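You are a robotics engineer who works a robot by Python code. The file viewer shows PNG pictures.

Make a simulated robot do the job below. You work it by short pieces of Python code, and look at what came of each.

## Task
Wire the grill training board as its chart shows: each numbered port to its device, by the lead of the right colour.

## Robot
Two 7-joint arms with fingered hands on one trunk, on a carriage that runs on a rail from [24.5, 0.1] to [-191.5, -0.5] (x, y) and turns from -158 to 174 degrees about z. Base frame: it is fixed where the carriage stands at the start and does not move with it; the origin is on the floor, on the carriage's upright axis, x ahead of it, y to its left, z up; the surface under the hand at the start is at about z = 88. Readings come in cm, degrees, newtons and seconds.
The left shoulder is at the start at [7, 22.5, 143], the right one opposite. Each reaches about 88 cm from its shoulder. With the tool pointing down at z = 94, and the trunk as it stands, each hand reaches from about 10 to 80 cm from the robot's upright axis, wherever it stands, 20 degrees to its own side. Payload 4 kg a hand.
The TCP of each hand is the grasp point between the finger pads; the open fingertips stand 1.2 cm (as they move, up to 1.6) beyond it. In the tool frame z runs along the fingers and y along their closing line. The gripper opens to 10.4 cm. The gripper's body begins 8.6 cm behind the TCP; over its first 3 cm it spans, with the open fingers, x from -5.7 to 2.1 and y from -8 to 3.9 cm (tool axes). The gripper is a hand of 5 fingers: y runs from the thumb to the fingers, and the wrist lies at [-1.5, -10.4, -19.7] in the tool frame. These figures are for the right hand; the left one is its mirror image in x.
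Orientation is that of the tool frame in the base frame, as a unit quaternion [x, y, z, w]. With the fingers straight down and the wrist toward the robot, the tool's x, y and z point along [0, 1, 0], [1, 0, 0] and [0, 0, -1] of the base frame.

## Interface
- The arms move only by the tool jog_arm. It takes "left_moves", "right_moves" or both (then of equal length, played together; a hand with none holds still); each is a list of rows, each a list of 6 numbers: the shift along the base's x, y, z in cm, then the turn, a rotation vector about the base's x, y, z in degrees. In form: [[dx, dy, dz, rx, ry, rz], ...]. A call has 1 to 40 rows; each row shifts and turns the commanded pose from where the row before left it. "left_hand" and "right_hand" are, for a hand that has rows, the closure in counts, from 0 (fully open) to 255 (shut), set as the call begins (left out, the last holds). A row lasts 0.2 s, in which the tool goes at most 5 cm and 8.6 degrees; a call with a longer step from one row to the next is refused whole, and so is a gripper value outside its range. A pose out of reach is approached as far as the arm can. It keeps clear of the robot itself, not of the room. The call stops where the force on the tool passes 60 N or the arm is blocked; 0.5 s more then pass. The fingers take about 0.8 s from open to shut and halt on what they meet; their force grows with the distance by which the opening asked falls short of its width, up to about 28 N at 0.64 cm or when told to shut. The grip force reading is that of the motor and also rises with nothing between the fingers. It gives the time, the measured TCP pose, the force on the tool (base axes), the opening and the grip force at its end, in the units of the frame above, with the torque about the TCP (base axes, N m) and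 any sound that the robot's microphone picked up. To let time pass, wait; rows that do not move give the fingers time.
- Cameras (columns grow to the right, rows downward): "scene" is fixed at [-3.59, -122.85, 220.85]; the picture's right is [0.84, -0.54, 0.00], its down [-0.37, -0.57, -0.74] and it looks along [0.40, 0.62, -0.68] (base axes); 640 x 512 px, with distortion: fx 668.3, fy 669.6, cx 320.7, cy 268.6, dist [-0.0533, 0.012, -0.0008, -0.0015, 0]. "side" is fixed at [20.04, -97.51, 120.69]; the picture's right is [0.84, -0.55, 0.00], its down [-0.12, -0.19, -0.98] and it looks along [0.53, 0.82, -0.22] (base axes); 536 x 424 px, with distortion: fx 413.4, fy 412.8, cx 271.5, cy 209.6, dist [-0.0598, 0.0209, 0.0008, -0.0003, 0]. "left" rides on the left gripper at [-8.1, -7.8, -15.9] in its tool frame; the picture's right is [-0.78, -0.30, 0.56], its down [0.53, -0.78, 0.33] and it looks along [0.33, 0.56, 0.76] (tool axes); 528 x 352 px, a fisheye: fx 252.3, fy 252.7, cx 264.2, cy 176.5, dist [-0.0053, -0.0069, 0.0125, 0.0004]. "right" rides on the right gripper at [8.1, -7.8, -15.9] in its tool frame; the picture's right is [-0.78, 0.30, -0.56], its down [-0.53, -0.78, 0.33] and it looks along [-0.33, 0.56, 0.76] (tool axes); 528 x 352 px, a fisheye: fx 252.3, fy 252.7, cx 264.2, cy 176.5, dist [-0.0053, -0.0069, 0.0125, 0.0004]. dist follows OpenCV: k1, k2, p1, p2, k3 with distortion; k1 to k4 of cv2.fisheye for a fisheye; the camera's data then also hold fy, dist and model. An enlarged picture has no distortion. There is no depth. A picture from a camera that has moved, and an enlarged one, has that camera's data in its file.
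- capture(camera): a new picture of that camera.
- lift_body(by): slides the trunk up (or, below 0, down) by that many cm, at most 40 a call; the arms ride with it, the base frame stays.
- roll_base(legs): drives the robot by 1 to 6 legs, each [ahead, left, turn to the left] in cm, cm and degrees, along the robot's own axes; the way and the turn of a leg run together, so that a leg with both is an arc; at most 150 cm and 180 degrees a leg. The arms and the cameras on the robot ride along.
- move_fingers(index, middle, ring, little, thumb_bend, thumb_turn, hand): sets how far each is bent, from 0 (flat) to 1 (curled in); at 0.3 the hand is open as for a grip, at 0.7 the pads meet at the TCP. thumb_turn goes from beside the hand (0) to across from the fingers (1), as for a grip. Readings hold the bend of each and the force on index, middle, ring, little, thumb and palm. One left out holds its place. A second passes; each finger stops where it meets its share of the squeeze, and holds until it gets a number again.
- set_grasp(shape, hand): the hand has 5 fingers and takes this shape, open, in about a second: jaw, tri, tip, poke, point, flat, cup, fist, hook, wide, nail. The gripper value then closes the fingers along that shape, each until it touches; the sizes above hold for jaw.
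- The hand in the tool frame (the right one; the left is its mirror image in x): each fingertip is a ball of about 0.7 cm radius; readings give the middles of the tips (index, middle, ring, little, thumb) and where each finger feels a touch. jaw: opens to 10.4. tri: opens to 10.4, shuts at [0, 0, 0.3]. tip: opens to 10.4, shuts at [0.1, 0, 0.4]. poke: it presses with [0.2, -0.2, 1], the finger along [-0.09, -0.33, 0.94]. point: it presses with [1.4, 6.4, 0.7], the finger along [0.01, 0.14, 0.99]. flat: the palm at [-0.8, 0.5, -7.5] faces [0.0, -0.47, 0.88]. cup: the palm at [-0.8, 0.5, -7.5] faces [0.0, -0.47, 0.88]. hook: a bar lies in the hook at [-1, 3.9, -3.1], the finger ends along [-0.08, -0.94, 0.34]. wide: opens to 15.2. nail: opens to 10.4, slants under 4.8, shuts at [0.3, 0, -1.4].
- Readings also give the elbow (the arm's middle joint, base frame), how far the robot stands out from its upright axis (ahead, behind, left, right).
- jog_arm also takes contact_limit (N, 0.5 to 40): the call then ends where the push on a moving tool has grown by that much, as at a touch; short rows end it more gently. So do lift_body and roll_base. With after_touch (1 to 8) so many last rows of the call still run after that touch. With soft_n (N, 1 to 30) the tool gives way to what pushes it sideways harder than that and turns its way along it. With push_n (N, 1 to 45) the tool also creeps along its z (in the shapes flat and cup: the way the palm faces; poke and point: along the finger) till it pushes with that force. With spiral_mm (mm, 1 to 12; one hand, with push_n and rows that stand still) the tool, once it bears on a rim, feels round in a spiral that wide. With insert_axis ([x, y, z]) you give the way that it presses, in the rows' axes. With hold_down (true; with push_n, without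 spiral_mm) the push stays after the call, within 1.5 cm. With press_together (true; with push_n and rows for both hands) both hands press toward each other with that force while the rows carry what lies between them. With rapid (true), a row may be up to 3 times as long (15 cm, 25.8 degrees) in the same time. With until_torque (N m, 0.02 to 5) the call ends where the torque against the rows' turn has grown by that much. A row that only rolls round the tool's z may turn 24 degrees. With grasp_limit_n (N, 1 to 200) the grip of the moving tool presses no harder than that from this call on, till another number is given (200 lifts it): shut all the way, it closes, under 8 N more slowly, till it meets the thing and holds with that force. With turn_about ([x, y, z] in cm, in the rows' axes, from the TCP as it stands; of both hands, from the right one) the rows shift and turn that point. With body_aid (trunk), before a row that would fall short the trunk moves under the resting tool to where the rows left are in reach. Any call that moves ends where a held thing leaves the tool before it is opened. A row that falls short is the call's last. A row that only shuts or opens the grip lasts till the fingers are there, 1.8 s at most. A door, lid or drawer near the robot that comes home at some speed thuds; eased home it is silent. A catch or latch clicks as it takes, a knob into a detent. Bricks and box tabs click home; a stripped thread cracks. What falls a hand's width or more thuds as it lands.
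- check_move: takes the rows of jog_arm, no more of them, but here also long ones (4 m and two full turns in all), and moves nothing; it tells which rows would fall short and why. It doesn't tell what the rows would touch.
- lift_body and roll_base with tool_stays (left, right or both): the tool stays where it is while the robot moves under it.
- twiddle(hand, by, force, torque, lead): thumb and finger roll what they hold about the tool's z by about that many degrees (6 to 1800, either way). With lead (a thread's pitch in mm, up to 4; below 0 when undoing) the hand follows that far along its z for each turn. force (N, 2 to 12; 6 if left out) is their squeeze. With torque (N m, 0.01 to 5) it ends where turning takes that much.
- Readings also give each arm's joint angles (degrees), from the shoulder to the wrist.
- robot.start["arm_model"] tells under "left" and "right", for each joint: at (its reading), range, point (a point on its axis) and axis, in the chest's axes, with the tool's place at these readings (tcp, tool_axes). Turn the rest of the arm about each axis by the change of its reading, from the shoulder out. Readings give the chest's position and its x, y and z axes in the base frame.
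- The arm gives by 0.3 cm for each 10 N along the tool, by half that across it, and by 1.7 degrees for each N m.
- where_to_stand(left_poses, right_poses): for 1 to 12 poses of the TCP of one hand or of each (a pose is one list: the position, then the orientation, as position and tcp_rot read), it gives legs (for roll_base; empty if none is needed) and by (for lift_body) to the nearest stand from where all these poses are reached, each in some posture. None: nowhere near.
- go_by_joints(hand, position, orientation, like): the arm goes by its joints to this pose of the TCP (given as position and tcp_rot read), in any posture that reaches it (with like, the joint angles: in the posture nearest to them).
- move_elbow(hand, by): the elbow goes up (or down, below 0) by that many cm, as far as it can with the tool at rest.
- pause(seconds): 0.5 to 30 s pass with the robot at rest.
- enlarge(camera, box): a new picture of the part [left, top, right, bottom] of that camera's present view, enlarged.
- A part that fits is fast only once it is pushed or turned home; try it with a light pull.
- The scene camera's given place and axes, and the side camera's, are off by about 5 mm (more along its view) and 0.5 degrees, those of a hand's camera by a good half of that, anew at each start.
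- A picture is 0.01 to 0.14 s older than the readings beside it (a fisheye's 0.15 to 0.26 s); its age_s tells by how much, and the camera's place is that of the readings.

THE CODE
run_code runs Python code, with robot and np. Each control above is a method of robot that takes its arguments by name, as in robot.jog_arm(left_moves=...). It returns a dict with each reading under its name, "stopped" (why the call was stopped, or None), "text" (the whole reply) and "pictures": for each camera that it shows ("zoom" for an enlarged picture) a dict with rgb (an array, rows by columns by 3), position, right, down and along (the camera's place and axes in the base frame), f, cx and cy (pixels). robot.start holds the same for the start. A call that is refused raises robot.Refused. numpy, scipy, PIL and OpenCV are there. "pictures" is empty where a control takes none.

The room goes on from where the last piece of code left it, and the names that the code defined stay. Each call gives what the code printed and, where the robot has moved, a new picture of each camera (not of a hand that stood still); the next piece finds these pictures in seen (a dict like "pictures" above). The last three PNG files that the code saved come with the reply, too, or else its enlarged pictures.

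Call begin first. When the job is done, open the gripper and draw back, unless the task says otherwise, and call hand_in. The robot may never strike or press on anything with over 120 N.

Request:
begin()

```text
The code runs in /workdir/runs/start0.
clock: 0.0
left_position: [37.64, 35.99, 113.56]
left_tcp_rot: [0.708, 0.707, 0.0, 0.0]
left_contact_force: [0.9, 0.0, -0.1]
left_moment: [-0.04, -0.05, 0.03]
left_grip_width: 10.37
left_grip_force: 0.0
left_shape: jaw
left_bend: [0.3, 0.3, 0.3, 0.3, 0.3, 0.97]
left_finger forces: [0.1, 0.1, 0.0, 0.0, 0.0, 0.1]
left_fingertips: [[-0.59, 5.83, 0.3], [1.05, 5.86, 0.39], [2.8, 6.04, -0.05], [4.26, 5.75, -1.88], [0.0, -5.91, 0.17]]
left_joint angles: [-8.6, 19.4, 28.9, 138.9, 33.8, -99.2, -2.8]
left_elbow: [4.35, 34.51, 111.33]
right_position: [61.39, -49.57, 117.73]
right_tcp_rot: [0.706, 0.708, 0.0, -0.001]
right_contact_force: [-0.4, -1.4, -0.2]
right_moment: [-0.01, 0.0, 0.0]
right_grip_width: 10.36
right_grip_force: 0.1
right_shape: jaw
right_bend: [0.3, 0.3, 0.3, 0.3, 0.3, 0.97]
right_finger forces: [0.1, 0.1, 0.0, 0.1, 0.0, 0.0]
right_fingertips: [[0.52, 5.75, 0.28], [-1.1, 5.92, 0.37], [-2.84, 5.93, -0.02], [-4.39, 5.7, -1.88], [-0.03, -5.87, 0.2]]
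right_joint angles: [34.8, 51.2, -9.2, 81.3, 52.1, -75.2, -1.2]
right_elbow: [21.08, -49.02, 126.37]
trunk travel left (down, up): [-92.5, 1.5]
robot x, y, heading: [0.3, 0.07, -0.1]
stands out: [69.0, 213.5, 42.5, 56.8]
chest position: [-0.09, -0.0, 143.03]
chest axes: [[1.0, 0.0, 0.0], [0.0, 1.0, 0.0], [0.0, 0.0, 1.0]]
at 0 s; pictures: scene, right, left, side
```

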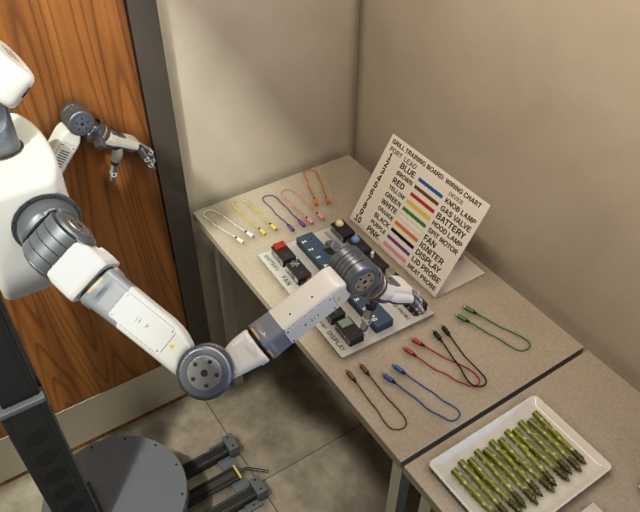

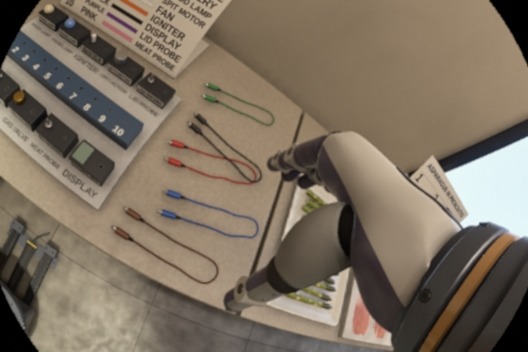

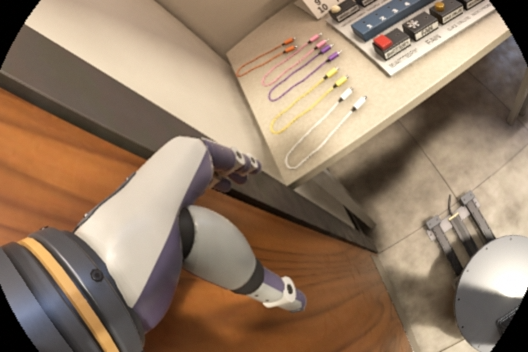

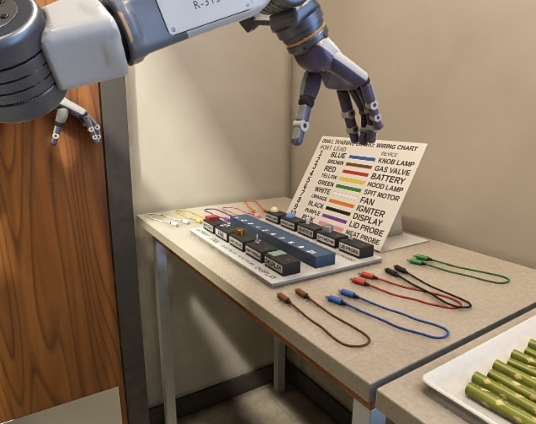

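```python
import time
print(robot.start.keys())
print(robot.start["arm_model"])
r=robot.enlarge(camera="scene", box=[350,125,500,295])
print(r.keys()); print(r['text'])
r=robot.enlarge(camera="side", box=[180,190,390,300])
r=robot.enlarge(camera="right", box=[0,0,220,220])
```

```text
dict_keys(['stopped', 'text', 'clock', 'left_position', 'left_tcp_rot', 'left_contact_force', 'left_moment', 'left_grip_width', 'left_grip_force', 'left_shape', 'left_bend', 'left_finger forces', 'left_fingertips', 'left_joint angles', 'left_elbow', 'right_position', 'right_tcp_rot', 'right_contact_force', 'right_moment', 'right_grip_width', 'right_grip_force', 'right_shape', 'right_bend', 'right_finger forces', 'right_fingertips', 'right_joint angles', 'right_elbow', 'trunk travel left (down, up)', 'robot x, y, heading', 'stands out', 'chest position', 'chest axes', 'pictures', 'arm_model'])
{'left': {'at': [-8.62, 19.45, 28.9, 138.86, 33.82, -99.16, -2.84], 'range': [[-66.0, 170.0], [-23.0, 147.0], [-147.0, 147.0], [2.0, 144.0], [-164.0, 164.0], [-115.0, 115.0], [-172.0, 172.0]], 'point': [[7.0, 15.5, 0.0], [7.0, 22.5, 0.0], [5.55, 25.9, -9.51], [3.97, 34.73, -31.64], [12.21, 36.36, -25.45], [27.26, 37.42, -9.77], [30.57, 37.42, -14.16]], 'axis': [[0.0, -1.0, 0.0], [0.9887, 0.0, -0.1499], [0.1414, -0.333, 0.9323], [0.4341, -0.8255, -0.3607], [-0.6918, -0.049, -0.7205], [0.0395, -0.9988, 0.03], [-0.6018, 0.0002, 0.7987]], 'slides': [False, False, False, False, False, False, False], 'tcp': [37.7, 35.92, -29.5], 'tool_axes': [[0.0001, 1.0, -0.0002], [1.0, -0.0001, 0.0], [0.0, -0.0002, -1.0]]}, 'right': {'at': [34.83, 51.18, -9.18, 81.25, 52.06, -75.23, -1.15], 'range': [[-66.0, 170.0], [-23.0, 147.0], [-147.0, 147.0], [2.0, 144.0], [-164.0, 164.0], [-115.0, 115.0], [-172.0, 172.0]], 'point':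 [[7.0, -15.5, 0.0], [7.0, -22.5, 0.0], [10.65, -30.45, -5.25], [20.93, -48.79, -16.57], [30.85, -50.56, -13.86], [50.99, -50.99, -5.63], [54.3, -50.99, -10.02]], 'axis': [[0.0, -1.0, 0.0], [-0.8209, 0.0, -0.5711], [0.358, -0.7791, -0.5146], [-0.3084, -0.6189, 0.7225], [0.9255, -0.0197, 0.3782], [-0.0162, -0.9998, -0.0122], [0.6018, 0.0, -0.7986]], 'slides': [False, False, False, False, False, False, False], 'tcp': [61.43, -49.49, -25.35], 'tool_axes': [[0.0001, 1.0, 0.0001], [1.0, -0.0001, 0.0], [0.0, 0.0001, -1.0]]}}
dict_keys(['stopped', 'text', '3.00 times; it has an f, cx and cy of its own', 'pictures'])
3.00 times; it has an f, cx and cy of its own
at 0 s; pictures: 002_zoom.png, 003_zoom.png, 004_zoom.png
```

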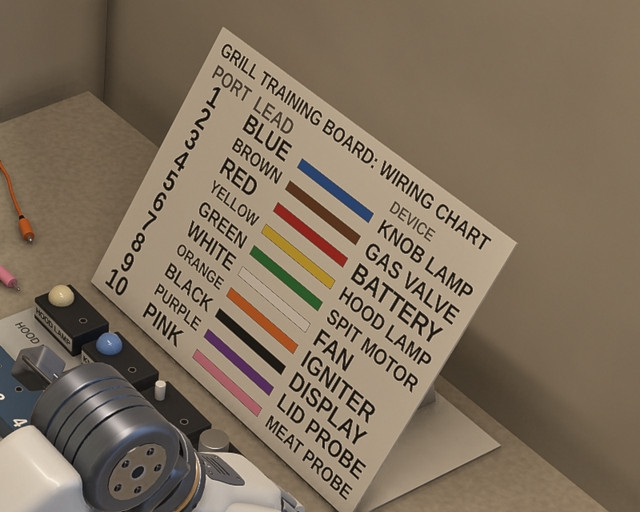

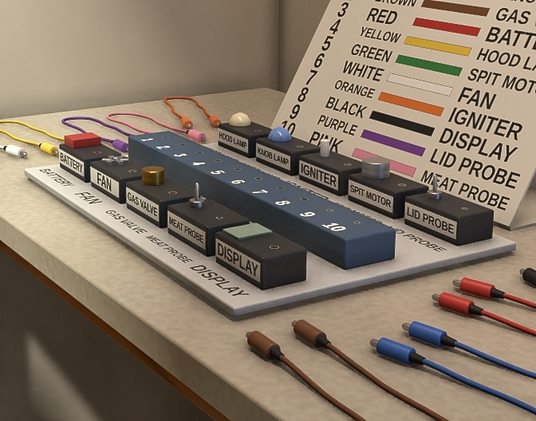

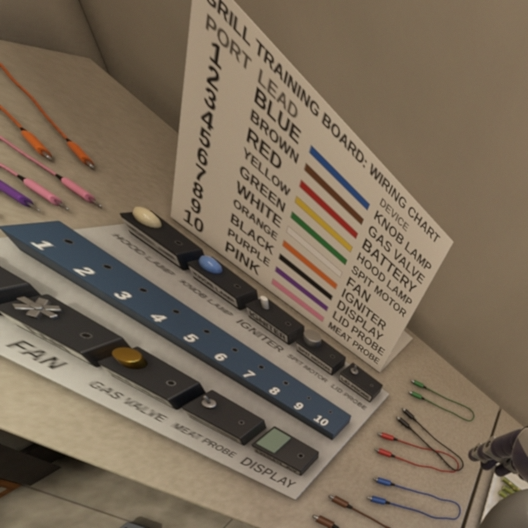

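```python
for k,p in robot.start['pictures'].items():
    print(k,{a:(b if a!='rgb' else b.shape) for a,b in p.items()})
z=r['pictures']['zoom']; print({a:(b if a!='rgb' else b.shape) for a,b in z.items()})
import os; print(os.getcwd(), os.listdir('.'))
r=robot.enlarge(camera="side", box=[270,250,380,340])
r=robot.enlarge(camera="scene", box=[340,290,550,450])
r=robot.enlarge(camera="scene", box=[190,150,370,300])
```

```text
scene {'position': array([  -3.59, -122.85,  220.85]), 'right': array([ 0.839 , -0.5442,  0.    ]), 'down': array([-0.3684, -0.5679, -0.736 ]), 'along': array([ 0.4005,  0.6175, -0.6769]), 'f': 668.3, 'cx': 320.7, 'cy': 268.6, 'fy': 669.6, 'dist': array([-0.0533,  0.012 , -0.0008, -0.0015,  0.    ]), 'model': 'radial', 'age_s': 0.028, 'rgb': (512, 640, 3)}
right {'position': array([ 53.38, -41.45, 133.54]), 'right': array([ 0.2961, -0.7761,  0.5568]), 'down': array([-0.7774, -0.5345, -0.3317]), 'along': array([ 0.555 , -0.3346, -0.7616]), 'f': 252.3, 'cx': 264.2, 'cy': 176.5, 'fy': 252.7, 'dist': array([-0.0053, -0.0069,  0.0125,  0.0004]), 'model': 'fisheye', 'age_s': 0.204, 'rgb': (352, 528, 3)}
left {'position': array([ 29.96,  27.86, 129.47]), 'right': array([-0.2959, -0.7759, -0.5573]), 'down': array([-0.777 ,  0.5348, -0.3321]), 'along': array([ 0.5556,  0.3347, -0.7611]), 'f': 252.3, 'cx': 264.2, 'cy': 176.5, 'fy': 252.7, 'dist': array([-0.0053, -0.0069,  0.0125,  0.0004]), 'model': 'fisheye', 'age_s': 0.212, 'rgb': (352, 528, 3)}
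side {'position': array([ 20.04, -97.51, 120.69]), 'right': array([ 0.838 , -0.5457,  0.    ]), 'down': array([-0.121 , -0.1859, -0.9751]), 'along': array([ 0.5321,  0.8171, -0.2218]), 'f': 413.4, 'cx': 271.5, 'cy': 209.6, 'fy': 412.8, 'dist': array([-0.0598,  0.0209,  0.0008, -0.0003,  0.    ]), 'model': 'radial', 'age_s': 0.028, 'rgb': (424, 536, 3)}
{'position': array([ 53.38, -41.45, 133.54]), 'right': array([ 0.2961, -0.7761,  0.5568]), 'down': array([-0.7774, -0.5345, -0.3317]), 'along': array([ 0.555 , -0.3346, -0.7616]), 'f': 217.1, 'cx': 465.4, 'cy': 465.4, 'age_s': 0.204, 'rgb': (528, 528, 3)}
/workdir/runs/start0 ['now.json', '.link', '.new', '.mark', '.shown', 'printed.txt', 'pics']
at 0 s; pictures: 005_zoom.png, 006_zoom.png, 007_zoom.png
```

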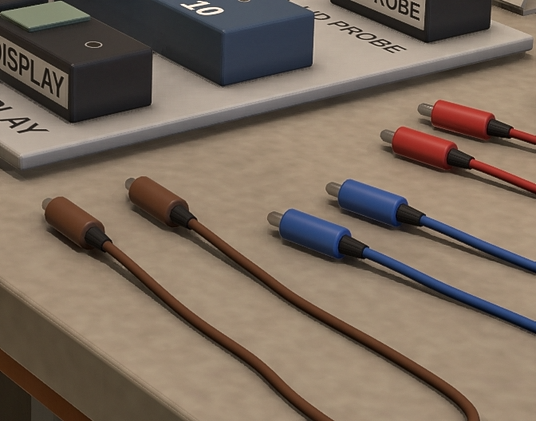

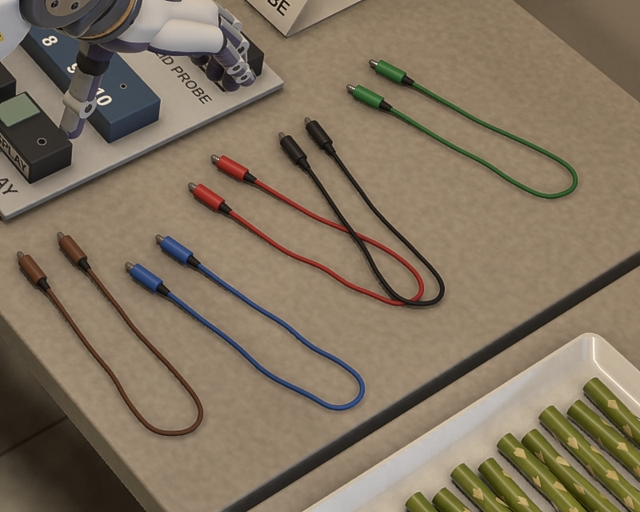

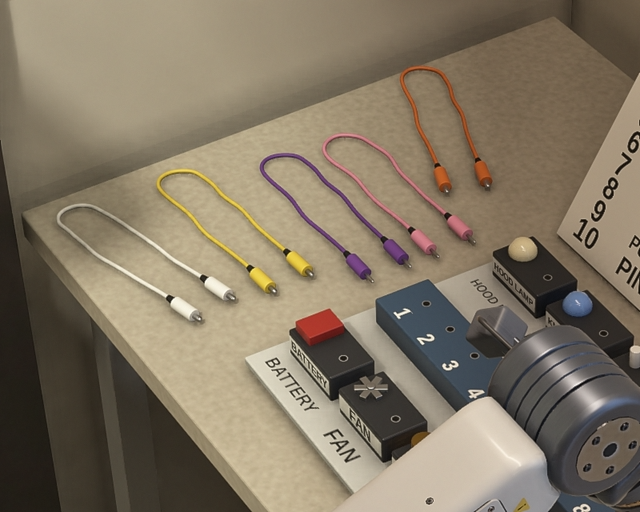

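```python
import cv2, pickle
from scipy.spatial.transform import Rotation as Rot
from scipy.optimize import least_squares
from PIL import Image, ImageDraw
np.set_printoptions(precision=3, suppress=True, linewidth=160)
def camR(p): return np.array([p['right'],p['down'],p['along']],float)  # rows
def Kof(p): return np.array([[p['f'],0,p['cx']],[0,p.get('fy',p['f']),p['cy']],[0,0,1.]])
def ray(p,uv):
    uv=np.array(uv,float).reshape(-1,1,2)
    if 'dist' in p:
        if p['model']=='fisheye': n=cv2.fisheye.undistortPoints(uv,Kof(p),np.array(p['dist']))
        else: n=cv2.undistortPoints(uv,Kof(p),np.array(p['dist']))
        n=n.reshape(-1,2)
    else:
        n=(uv.reshape(-1,2)-[p['cx'],p['cy']])/p['f']
    d=np.c_[n,np.ones(len(n))]@camR(p)
    d/=np.linalg.norm(d,axis=1)[:,None]
    return d if len(d)>1 else d[0]
def proj(p,X):
    X=np.array(X,float).reshape(-1,3)
    c=(X-p['position'])@camR(p).T
    if 'dist' in p:
        if p['model']=='fisheye':
            rr=np.hypot(c[:,0],c[:,1]); th=np.arctan2(rr,c[:,2]); k=p['dist']
            td=th*(1+k[0]*th**2+k[1]*th**4+k[2]*th**6+k[3]*th**8)
            uv=np.c_[p['f']*td*c[:,0]/rr+p['cx'],p['fy']*td*c[:,1]/rr+p['cy']]
        else:
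            uv=cv2.projectPoints(c.reshape(-1,1,3),np.zeros(3),np.zeros(3),Kof(p),np.array(p['dist']))[0].reshape(-1,2)
    else:
        uv=c[:,:2]/c[:,2:]*p['f']+[p['cx'],p['cy']]
    return uv if len(uv)>1 else uv[0]
def onz(p,uv,z):
    d=ray(p,uv); o=np.array(p['position'])
    if d.ndim==1: return o+d*(z-o[2])/d[2]
    return o+d*((z-o[2])/d[:,2])[:,None]
def tri(obs):
    A=np.zeros((3,3));b=np.zeros(3)
    for p,uv in obs:
        d=ray(p,uv);M=np.eye(3)-np.outer(d,d);A+=M;b+=M@p['position']
    X=np.linalg.solve(A,b)
    return X,[float(np.round(np.linalg.norm(np.cross(X-p['position'],ray(p,uv))),2)) for p,uv in obs]
def zoom(cam,box):
    return robot.enlarge(camera=cam,box=[int(b) for b in box])['pictures']['zoom']
S=robot.start['pictures']
zs=zoom("side",[270,250,380,340]); zc=zoom("scene",[340,290,550,450]); zl=zoom("scene",[190,150,370,300])
for n,a,b in [('brown1',(76,224),(32,269)),('brown2',(156,200),(73,250)),('blue1',(314,231),(146,277)),('blue2',(372,201),(175,250)),('red1',(424,147),(206,196)),('red2',(464,118),(231,167)),('dispsock',(93,45),(42,141)),('boardcorner',(22,156),(4,216)),('boardcorner2',(533,36),(282,86))]:
    print(n,*tri([(zs,a),(zc,b)]))
for n,b in [('white1',(183,309)),('white2',(220,289)),('y1',(262,280)),('y2',(299,263)),('pu1',(359,266)),('pu2',(396,251)),('pk1',(423,241)),('pk2',(460,227)),('o1',(443,178)),('o2',(483,173)),('tablecorner',(22,215)),('tablecorner2',(555,18)),('boardc',(247,356))]:
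    print(n,onz(zl,b,88.7))
```

```text
brown1 [ 60.524 -38.714  87.44 ] [0.47, 0.47]
brown2 [ 64.371 -39.081  87.693] [0.4, 0.4]
blue1 [ 67.793 -44.815  87.734] [0.47, 0.47]
blue2 [ 71.58  -43.978  87.789] [0.55, 0.55]
red1 [ 77.575 -40.775  87.691] [0.65, 0.65]
red2 [ 81.417 -39.435  87.771] [0.66, 0.66]
dispsock [ 67.438 -30.083  91.116] [0.46, 0.46]
boardcorner [ 61.459 -33.227  88.192] [0.51, 0.51]
boardcorner2 [ 90.885 -34.911  88.574] [0.66, 0.66]
white1 [60.712 21.811 88.7  ]
white2 [64.842 22.476 88.7  ]
y1 [68.663 21.524 88.7  ]
y2 [72.717 21.816 88.7  ]
pu1 [77.114 18.445 88.7  ]
pu2 [81.115 18.462 88.7  ]
pk1 [83.999 18.356 88.7  ]
pk2 [88.024 18.246 88.7  ]
o1 [90.788 25.502 88.7  ]
o2 [94.448 24.077 88.7  ]
tablecorner [54.426 42.212 88.7  ]
tablecorner2 [115.667  42.518  88.7  ]
boardc [62.426 13.1   88.7  ]
at 0 s; pictures: 008_zoom.png, 009_zoom.png, 010_zoom.png
```

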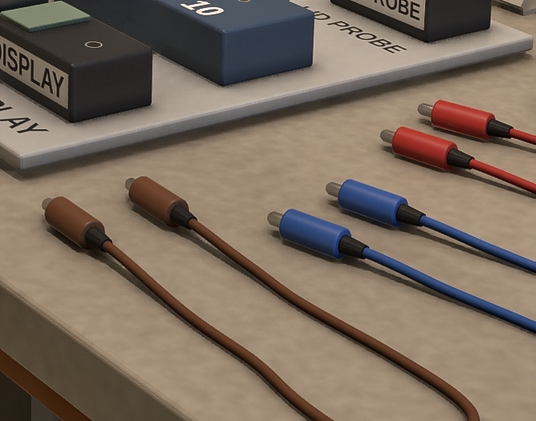

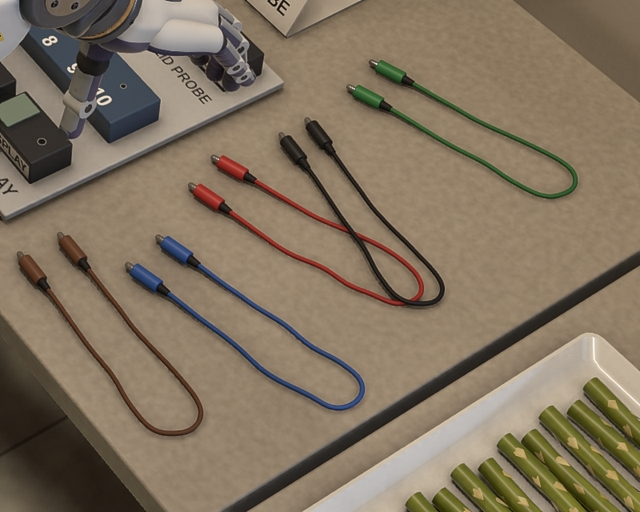

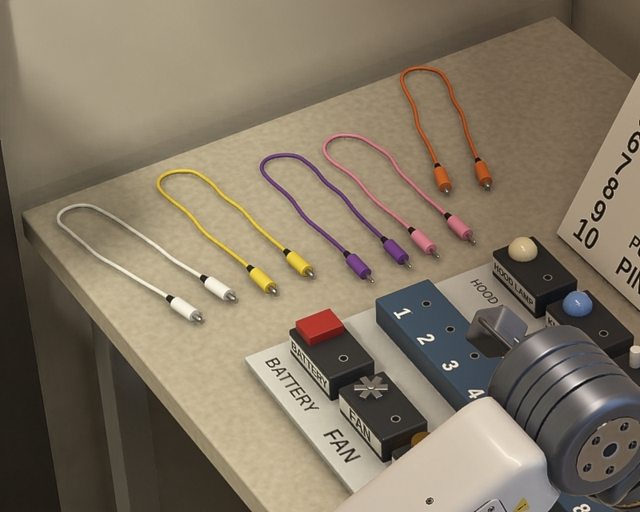

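```python
sc=S['scene']
for uv in [(5,478),(60,455),(205,397),(235,385)]: print('floor',onz(sc,uv,0))
def show(r,h='right',keys=('position','tcp_rot','contact_force','grip_width','grip_force','bend','fingertips','joint angles','elbow')):
    print('stopped',r['stopped'],'clock',r['clock'])
    for k in keys: print('  ',k,r[h+'_'+k])
ims=[]
for shp in ['tip','nail','tri']:
    r=robot.set_grasp(shape=shp,hand='right'); show(r,keys=('shape','grip_width','bend','fingertips'))
    a=zoom('side',[260,10,420,170])['rgb']
    r=robot.jog_arm(right_moves=[[0]*6]*5,right_hand=225); show(r,keys=('shape','grip_width','bend','fingertips'))
    b=zoom('side',[260,10,420,170])['rgb']
    ims.append(np.vstack([a,b]))
Image.fromarray(np.hstack(ims)).save('a.png')
print(r['text'])
```

```text
floor [-32.374  46.34    0.   ]
floor [-12.068  44.995   0.   ]
floor [46.042 39.759  0.   ]
floor [59.087 38.551  0.   ]
stopped None clock 0.9
   shape tip
   grip_width 10.33
   bend [0.31, 0.9, 0.92, 0.92, 0.3, 0.97]
   fingertips [[-0.02, 5.84, 0.31], [-0.81, -0.44, -4.23], [-2.52, -0.78, -5.06], [-3.78, -0.88, -5.63], [-0.03, -5.87, 0.2]]
stopped None clock 3.5
   shape tip
   grip_width 1.06
   bend [0.64, 0.93, 0.95, 0.96, 0.66, 1.0]
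   fingertips [[0.14, 1.28, 0.42], [-0.88, -0.34, -4.73], [-2.54, -0.69, -5.47], [-3.71, -0.76, -6.23], [-0.07, -1.32, 0.3]]
stopped None clock 4.3
   shape nail
   grip_width 9.75
   bend [0.32, 0.93, 0.95, 0.96, 0.3, 0.98]
   fingertips [[0.04, 5.8, 0.17], [-0.88, -0.34, -4.73], [-2.54, -0.69, -5.47], [-3.71, -0.76, -6.23], [-0.01, -5.94, 0.18]]
stopped None clock 7.3
   shape nail
   grip_width 1.22
   bend [0.73, 0.93, 0.95, 0.96, 0.5, 1.0]
   fingertips [[0.31, 1.37, -1.34], [-0.88, -0.34, -4.73], [-2.42, -0.74, -5.62], [-3.71, -0.76, -6.23], [0.21, -1.41, -1.46]]
stopped None clock 8.2
   shape tri
   grip_width 9.53
   bend [0.33, 0.35, 0.95, 0.96, 0.33, 0.97]
   fingertips [[0.78, 5.33, 0.52], [-0.9, 5.27, 0.41], [-2.42, -0.74, -5.62], [-3.71, -0.76, -6.23], [0.12, -5.85, 0.19]]
stopped None clock 11.1
   shape tri
   grip_width 1.19
   bend [0.65, 0.66, 0.95, 0.96, 0.66, 1.0]
   fingertips [[0.95, 1.3, 0.33], [-0.82, 1.25, 0.4], [-2.5, -0.72, -5.48], [-3.71, -0.76, -6.23], [0.02, -1.41, 0.16]]
clock: 11.1
left_position: [37.64, 35.99, 113.56]
left_tcp_rot: [0.708, 0.707, 0.0, 0.0]
left_contact_force: [-0.5, -0.2, 1.1]
left_mean force: [0.01, -0.01, -0.06]
left_moment: [-0.02, 0.0, -0.01]
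left_grip_width: 10.37
left_grip_force: 0.0
left_shape: jaw
left_bend: [0.3, 0.3, 0.3, 0.3, 0.3, 0.97]
left_finger forces: [0.1, 0.0, 0.0, 0.0, 0.0, 0.0]
left_fingertips: [[-0.59, 5.83, 0.3], [1.05, 5.86, 0.39], [2.8, 6.04, -0.05], [4.26, 5.75, -1.88], [0.0, -5.91, 0.17]]
left_joint angles: [-8.6, 19.4, 28.9, 138.9, 33.8, -99.2, -2.8]
left_elbow: [4.35, 34.51, 111.33]
right_position: [61.39, -49.57, 117.73]
right_tcp_rot: [0.706, 0.708, 0.0, -0.001]
right_contact_force: [-0.3, 0.4, -0.4]
right_mean force: [0.05, -0.03, 0.12]
right_moment: [0.01, 0.01, 0.01]
right_grip_width: 1.19
right_grip_force: 0.0
right_shape: tri
right_bend: [0.65, 0.66, 0.95, 0.96, 0.66, 1.0]
right_finger forces: [0.1, 0.0, 0.0, 0.1, 0.0, 0.0]
right_fingertips: [[0.95, 1.3, 0.33], [-0.82, 1.25, 0.4], [-2.5, -0.72, -5.48], [-3.71, -0.76, -6.23], [0.02, -1.41, 0.16]]
right_joint angles: [34.8, 51.2, -9.2, 81.3, 52.1, -75.2, -1.2]
right_elbow: [21.08, -49.02, 126.37]
right joints allow a turn about the tool's z of: [100.0, -80.0]
trunk travel left (down, up): [-92.5, 1.5]
robot x, y, heading: [0.3, 0.07, -0.1]
stands out: [66.8, 213.5, 42.5, 56.8]
chest position: [-0.09, -0.0, 143.03]
chest axes: [[1.0, 0.0, 0.0], [0.0, 1.0, 0.0], [0.0, 0.0, 1.0]]
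at 11 s; pictures: scene, right, side, a.png
```

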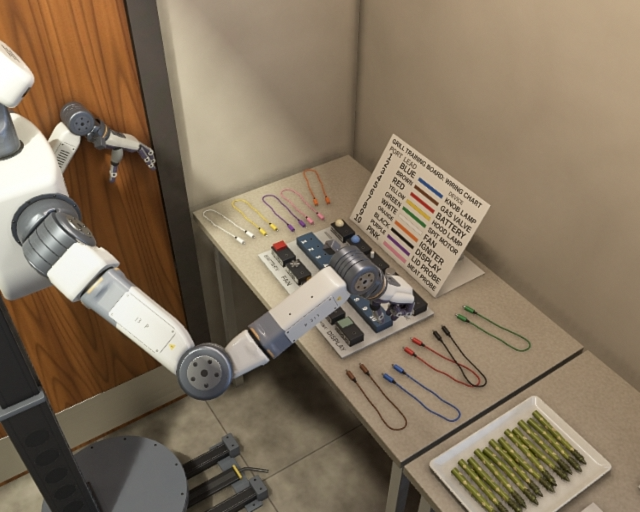

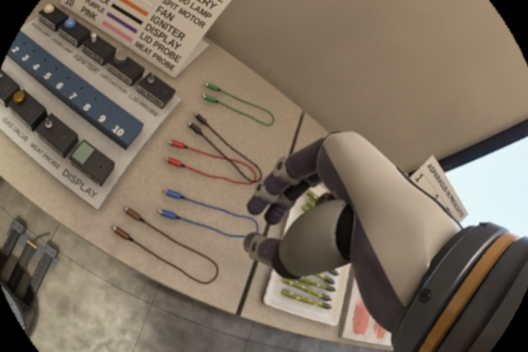

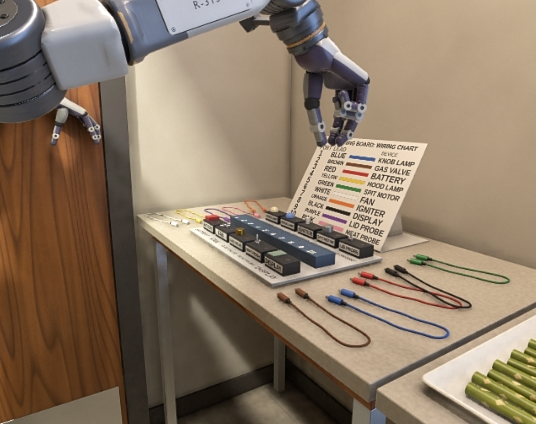

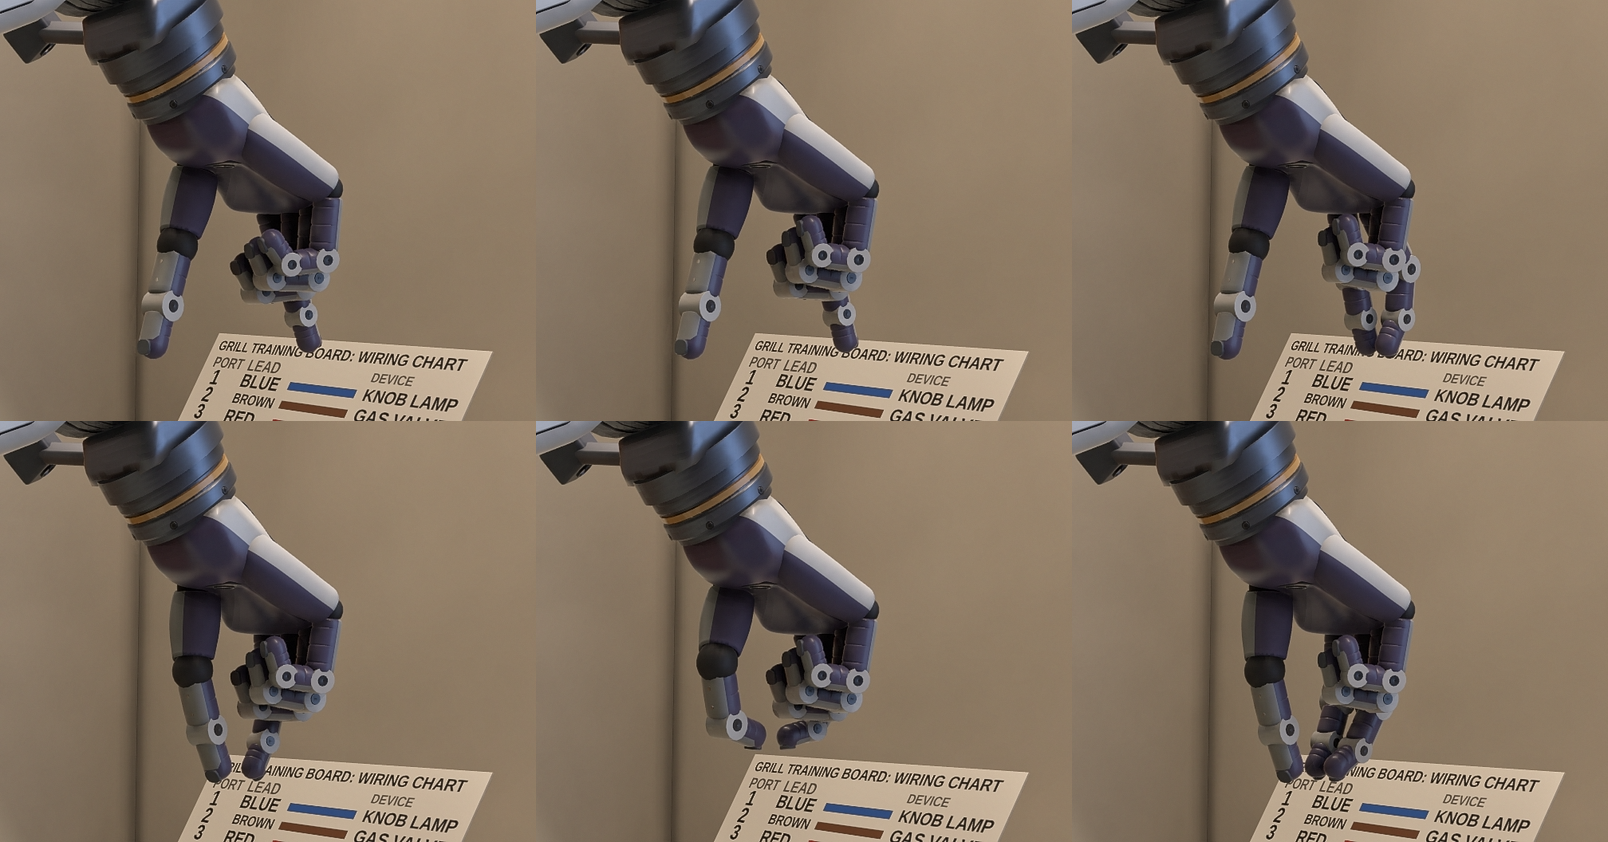

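```python
ST={'r':r}
def upd(r): ST['r']=r; return r
def pose(h='right',r=None):
    r=r or ST['r']; return np.array(r[h+'_position'],float),Rot.from_quat(r[h+'_tcp_rot'])
R0=Rot.from_matrix(np.array([[0,1,0],[1,0,0],[0,0,-1.]]).T)
def Rz(a): return Rot.from_euler('z',a,degrees=True)
def Rx(a): return Rot.from_euler('x',a,degrees=True)
def Ry(a): return Rot.from_euler('y',a,degrees=True)
def ori(yaw=0,tilt=0,pitch=0):
    # tilt>0: fingers lean toward +y (before yaw); pitch>0: fingers lean toward +x
    return Rz(yaw)*Ry(-pitch)*Rx(tilt)*R0
def rows_to(p0,r0,p1,r1,step=3.0,astep=6.0,n=None):
    dp=np.array(p1,float)-p0; rv=(r1*r0.inv()).as_rotvec(degrees=True)
    n=n or max(1,int(np.ceil(max(np.linalg.norm(dp)/step,np.linalg.norm(rv)/astep))))
    return [[float(v) for v in np.r_[dp/n,rv/n]] for _ in range(n)]
def jog(h,rows,grip=None,**kw):
    a={h+'_moves':[[float(v) for v in x] for x in rows]}
    if grip is not None: a[h+'_hand']=int(grip)
    r=upd(robot.jog_arm(**a,**kw))
    if r['stopped']: print('STOPPED:',r['stopped'])
    return r
def goto(h,p1=None,r1=None,step=3.0,astep=6.0,grip=None,**kw):
    p0,r0=pose(h)
    p1=p0 if p1 is None else np.array(p1,float); r1=r0 if r1 is None else r1
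    rows=rows_to(p0,r0,p1,r1,step,astep)
    for i in range(0,len(rows),40):
        r=jog(h,rows[i:i+40],grip,**kw)
        if r['stopped']: break
    p,q=pose(h); e=np.linalg.norm(p-p1); ea=np.degrees((q*r1.inv()).magnitude())
    if e>0.4 or ea>1.5: print('goto residual',p-p1,round(ea,1))
    return r
def chk(h,poses):
    p0,r0=pose(h); rows=[]
    for p1,r1 in poses:
        rows+=rows_to(p0,r0,p1,r1,n=1); p0,r0=np.array(p1,float),r1
    return robot.check_move(**{h+'_moves':rows})
AM=robot.start['arm_model']
def fk(h,q):
    m=AM[h]; Rr=np.eye(3); t=np.zeros(3); pts=[];axs=[]
    for i in range(7):
        a=np.array(m['axis'][i]);a=a/np.linalg.norm(a);p=np.array(m['point'][i])
        pts.append(Rr@p+t); axs.append(Rr@a)
        Ri=Rot.from_rotvec(a*np.radians(q[i]-m['at'][i])).as_matrix()
        t=Rr@(p-Ri@p)+t; Rr=Rr@Ri
    return Rr@np.array(m['tcp'])+t, Rr@np.array(m['tool_axes']).T, np.array(pts), np.array(axs)
print(fk('right',r['right_joint angles']))
a=zoom('left',[200,120,420,300]); b=zoom('scene',[130,300,290,430]); c=zoom('scene',[120,140,280,270])
```

```text
(array([ 61.424, -49.466, -25.354]), array([[-0.001,  1.   ,  0.   ],
       [ 1.   ,  0.001, -0.   ],
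       [-0.   ,  0.   , -1.   ]]), array([[  7.   , -15.5  ,   0.   ],
       [  7.   , -22.5  ,   0.   ],
       [ 10.646, -30.452,  -5.25 ],
       [ 20.916, -48.797, -16.57 ],
       [ 30.838, -50.559, -13.862],
       [ 50.98 , -50.971,  -5.636],
       [ 54.292, -50.969, -10.026]]), array([[ 0.   , -1.   ,  0.   ],
       [-0.821,  0.   , -0.571],
       [ 0.358, -0.779, -0.515],
       [-0.308, -0.619,  0.723],
       [ 0.926, -0.019,  0.378],
       [-0.015, -1.   , -0.012],
       [ 0.602,  0.   , -0.798]]))
at 11 s; pictures: 024_zoom.png, 025_zoom.png, 026_zoom.png
```

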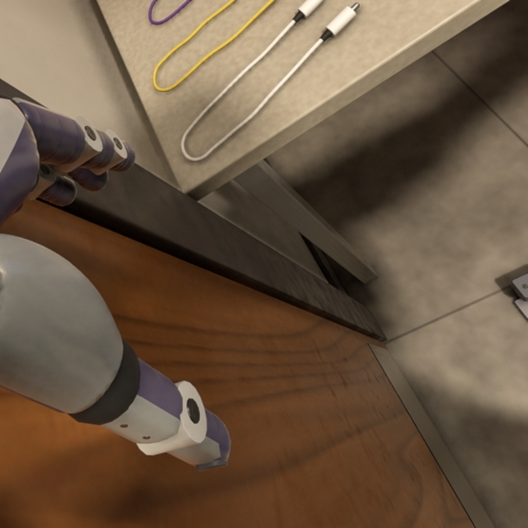

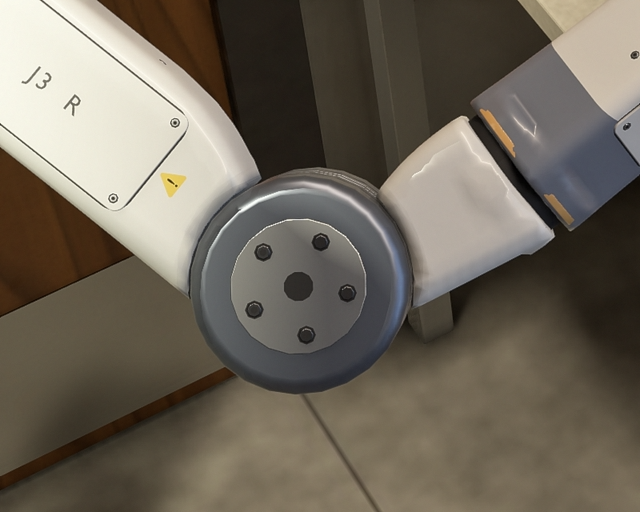

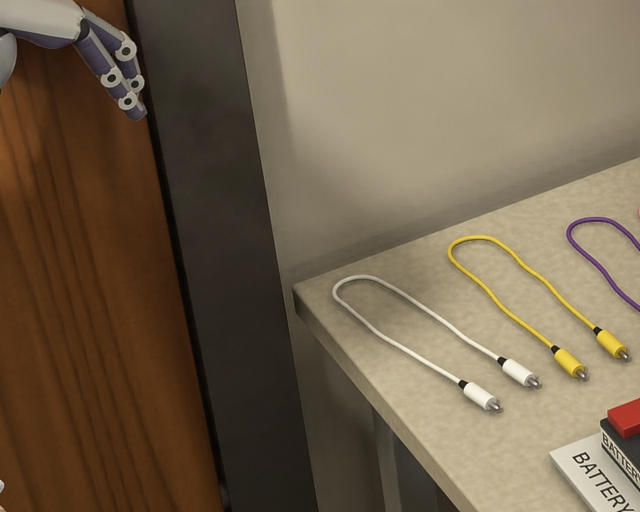

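```python
print(onz(a,[(385,343),(372,347),(480,526),(378,278)],0))
print(onz(b,[(0,488),(235,375),(430,342)],0))
print(tri([(a,(187,194)),(c,(293,286))]), tri([(a,(341,21)),(c,(481,397))]))
r=goto('left',[37.6,30,116]); show(r,'left',('position','elbow','joint angles')); print(r['stands out'])
r=goto('left',[37.6,24,118]); show(r,'left',('position','elbow','joint angles')); print(r['stands out'])
```

```text
[[45.813 42.429  0.   ]
 [46.151 45.408  0.   ]
 [10.732 44.593  0.   ]
 [59.151 36.092  0.   ]]
[[15.158 44.188  0.   ]
 [40.582 44.105  0.   ]
 [59.475 36.885  0.   ]]
(array([54.121, 41.471, 89.406]), [0.12, 0.12]) (array([60.63 , 20.983, 89.294]), [0.05, 0.05])
goto residual [ 0.34  1.54 -0.61] 0.0
stopped None clock 12.2
   position [37.94, 31.54, 115.39]
   elbow [6.2, 34.21, 111.2]
   joint angles [-4.6, 19.0, 20.7, 143.9, 28.5, -104.8, 3.9]
[66.8, 213.5, 41.2, 56.7]
goto residual [ 0.34  7.34 -2.58] 0.0
stopped None clock 12.8
   position [37.94, 31.34, 115.42]
   elbow [6.62, 34.41, 110.98]
   joint angles [-4.2, 18.9, 20.2, 144.0, 28.2, -105.1, 4.2]
[66.8, 213.5, 41.1, 56.8]
at 13 s; pictures: scene, left, side
```

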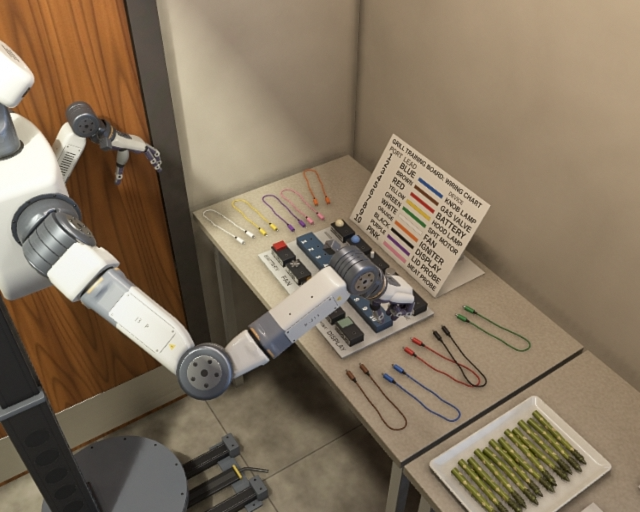

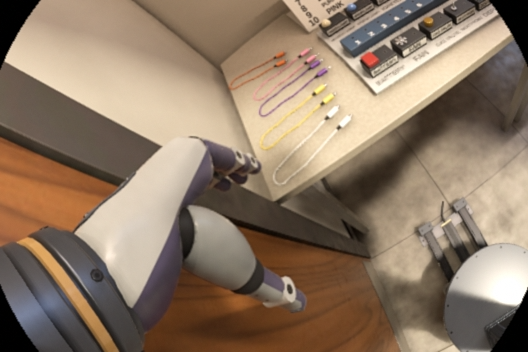

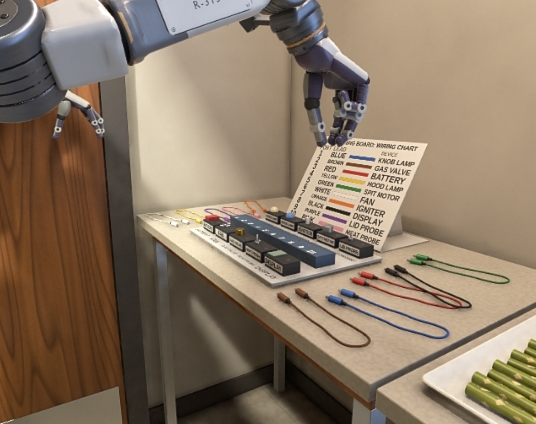

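```python
r=goto('left',[44,28,112]); show(r,'left',('position','elbow','joint angles')); print(r['stands out'])
r=goto('left',[50,17,112]); show(r,'left',('position','elbow','joint angles')); print(r['stands out'])
r=upd(robot.set_grasp(shape='tip',hand='left'))
r=upd(robot.set_grasp(shape='tip',hand='right'))
print(r['text'])
```

```text
stopped None clock 13.9
   position [44.11, 27.9, 111.82]
   elbow [9.75, 32.38, 110.49]
   joint angles [1.4, 16.5, 7.0, 133.4, 17.6, -98.0, 6.4]
[66.8, 213.5, 38.6, 56.8]
stopped None clock 15.3
   position [50.08, 17.13, 112.1]
   elbow [17.58, 29.5, 111.5]
   joint angles [15.0, 12.8, -15.8, 123.8, 5.4, -99.2, 20.3]
[66.8, 213.5, 35.9, 56.8]
clock: 17.1
left_position: [50.09, 17.09, 112.13]
left_tcp_rot: [0.707, 0.707, 0.0, 0.0]
left_contact_force: [0.2, 0.2, -0.3]
left_moment: [0.03, 0.02, 0.0]
left_grip_width: 10.42
left_grip_force: 0.0
left_shape: tip
left_bend: [0.3, 0.93, 0.95, 0.96, 0.3, 0.97]
left_finger forces: [0.0, 0.0, 0.0, 0.1, 0.0, 0.0]
left_fingertips: [[0.02, 5.78, 0.19], [0.88, -0.38, -4.67], [2.45, -0.67, -5.53], [3.78, -0.78, -6.2], [0.01, -6.02, 0.21]]
left_joint angles: [15.0, 12.7, -15.7, 123.8, 5.5, -99.0, 20.3]
left_elbow: [17.48, 29.33, 111.42]
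right_position: [61.39, -49.57, 117.73]
right_tcp_rot: [0.706, 0.708, 0.0, -0.001]
right_contact_force: [0.1, -0.8, 0.1]
right_moment: [-0.01, 0.01, -0.04]
right_grip_width: 9.75
right_grip_force: 0.1
right_shape: tip
right_bend: [0.31, 0.91, 0.95, 0.96, 0.33, 0.97]
right_finger forces: [0.0, 0.1, 0.0, 0.0, 0.0, 0.0]
right_fingertips: [[0.11, 5.78, 0.32], [-0.81, -0.38, -4.42], [-2.5, -0.72, -5.48], [-3.71, -0.76, -6.23], [0.04, -5.83, 0.13]]
right_joint angles: [34.8, 51.2, -9.2, 81.2, 52.0, -75.2, -1.2]
right_elbow: [21.08, -49.02, 126.37]
trunk travel left (down, up): [-92.5, 1.5]
robot x, y, heading: [0.3, 0.07, -0.1]
stands out: [68.1, 213.5, 35.8, 56.8]
chest position: [-0.09, -0.0, 143.06]
chest axes: [[1.0, 0.0, 0.0], [0.0, 1.0, 0.0], [0.0, 0.0, 1.0]]
at 17 s; pictures: scene, right, left, side
```

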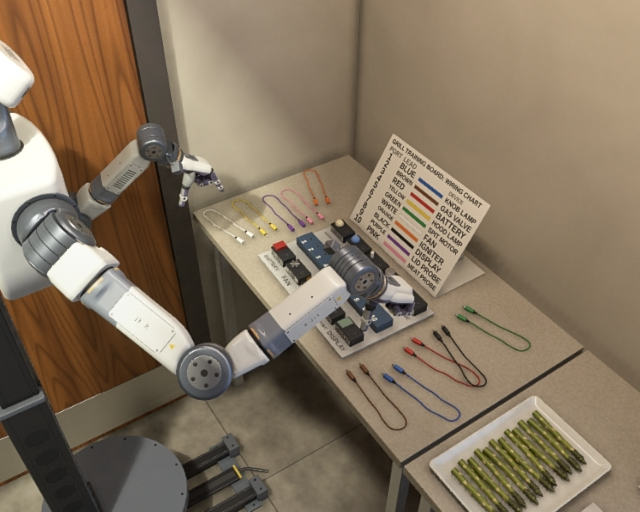

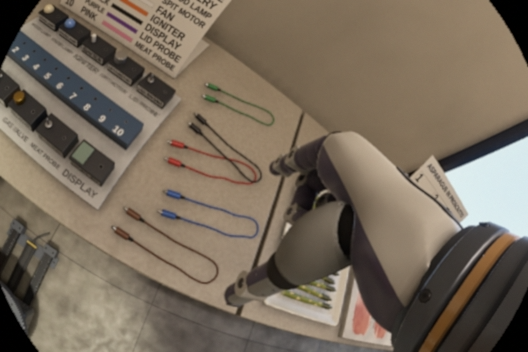

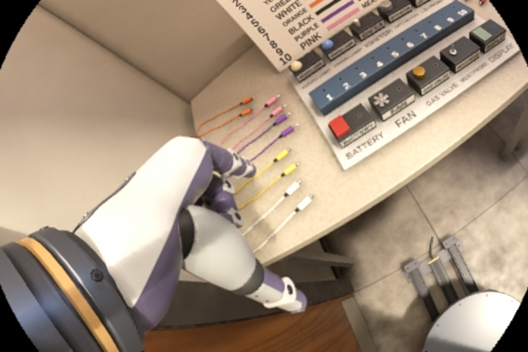

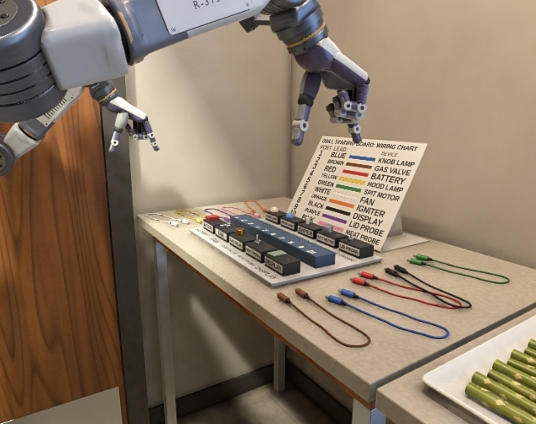

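```python
r=upd(robot.roll_base(legs=[[22,0,0]])); print(r['text'])
```

```text
clock: 21.6
left_position: [71.66, 17.16, 112.33]
left_tcp_rot: [0.707, 0.707, 0.0, 0.0]
left_contact_force: [-1.1, 0.7, 0.8]
left_moment: [-0.03, 0.01, 0.02]
left_grip_width: 10.42
left_grip_force: 0.1
left_shape: tip
left_bend: [0.3, 0.93, 0.95, 0.96, 0.3, 0.97]
left_finger forces: [0.1, 0.0, 0.0, 0.0, 0.0, 0.1]
left_fingertips: [[0.02, 5.78, 0.19], [0.88, -0.38, -4.67], [2.45, -0.67, -5.53], [3.78, -0.78, -6.2], [0.01, -6.02, 0.21]]
left_joint angles: [15.0, 12.7, -15.7, 123.8, 5.5, -99.1, 20.3]
left_elbow: [39.54, 29.57, 111.07]
right_position: [83.35, -49.4, 117.79]
right_tcp_rot: [0.706, 0.708, 0.0, -0.001]
right_contact_force: [-0.2, 0.8, 0.0]
right_moment: [-0.03, -0.01, -0.03]
right_grip_width: 9.18
right_grip_force: 0.0
right_shape: tip
right_bend: [0.31, 0.93, 0.95, 0.96, 0.35, 0.97]
right_finger forces: [0.1, 0.1, 0.0, 0.0, 0.1, 0.1]
right_fingertips: [[0.03, 5.81, 0.22], [-0.87, -0.28, -4.74], [-2.5, -0.72, -5.48], [-3.71, -0.76, -6.23], [-0.04, -5.98, 0.16]]
right_joint angles: [34.8, 51.2, -9.2, 81.2, 52.1, -75.2, -1.2]
right_elbow: [42.73, -48.97, 126.46]
trunk travel left (down, up): [-92.6, 1.4]
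robot x, y, heading: [21.44, 0.27, 0.0]
stands out: [68.1, 235.3, 35.9, 56.8]
chest position: [21.65, 0.11, 143.07]
chest axes: [[1.0, 0.0, 0.001], [0.0, 1.0, -0.0002], [-0.001, 0.0002, 1.0]]
at 22 s; pictures: scene, right, left, side
```

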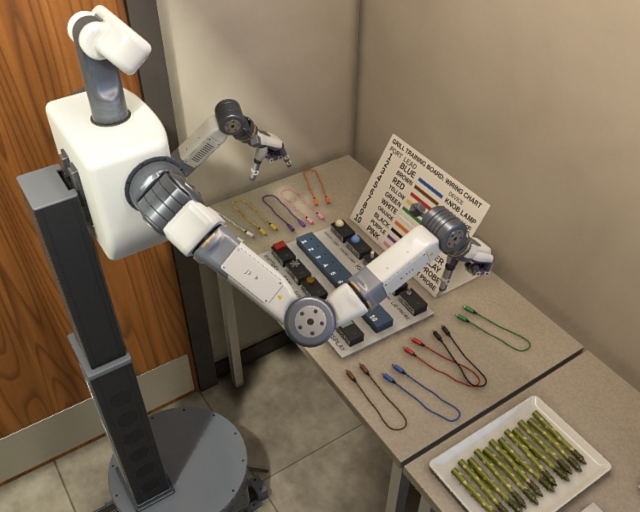

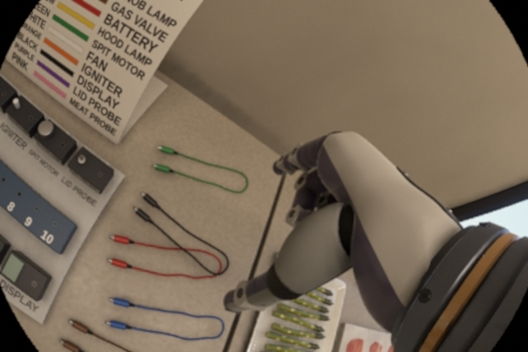

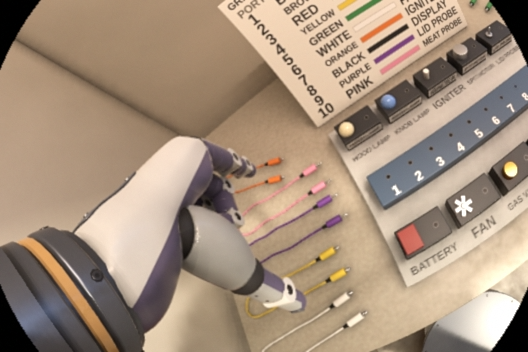

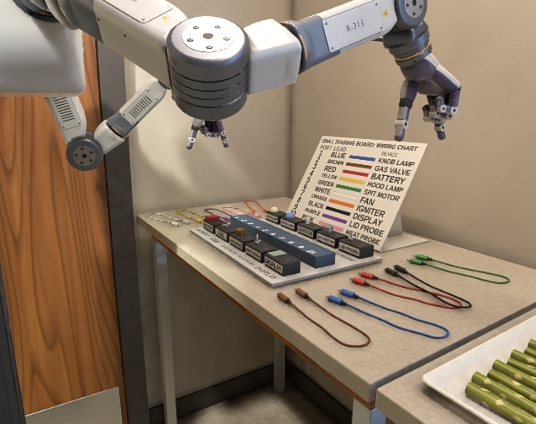

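```python
r=goto('right',[74,-36,106]); show(r,'right',('position','elbow','joint angles'))
def look(cam,X,half=44,p=None):
    p=p or robot.capture(camera=cam)['pictures'][cam]
    uv=proj(p,X); H,W=p['rgb'].shape[:2]
    u=int(np.clip(round(uv[0]),half,W-half)); v=int(np.clip(round(uv[1]),half,H-half))
    return zoom(cam,[u-half,v-half,u+half,v+half])
def cap(cam): return robot.capture(camera=cam)['pictures'][cam]
p=cap('right'); print({k:v for k,v in p.items() if k!='rgb'})
z1=look('right',[76,-24,91],60,p); z2=look('right',[68,-28,91],44,p); z3=look('right',[78,-41,88.5],44,p)
```

```text
stopped None clock 25.5
   position [73.8, -36.01, 106.01]
   elbow [33.14, -46.88, 119.67]
   joint angles [6.2, 46.4, -8.3, 109.1, 35.6, -68.2, 20.9]
{'position': array([ 65.85, -27.9 , 121.86]), 'right': array([ 0.296, -0.776,  0.557]), 'down': array([-0.777, -0.535, -0.332]), 'along': array([ 0.556, -0.334, -0.761]), 'f': 252.3, 'cx': 264.2, 'cy': 176.5, 'fy': 252.7, 'dist': array([-0.005, -0.007,  0.013,  0.   ]), 'model': 'fisheye', 'age_s': 0.22}
at 26 s; pictures: scene, right, side, 039_zoom.png, 040_zoom.png, 041_zoom.png
```

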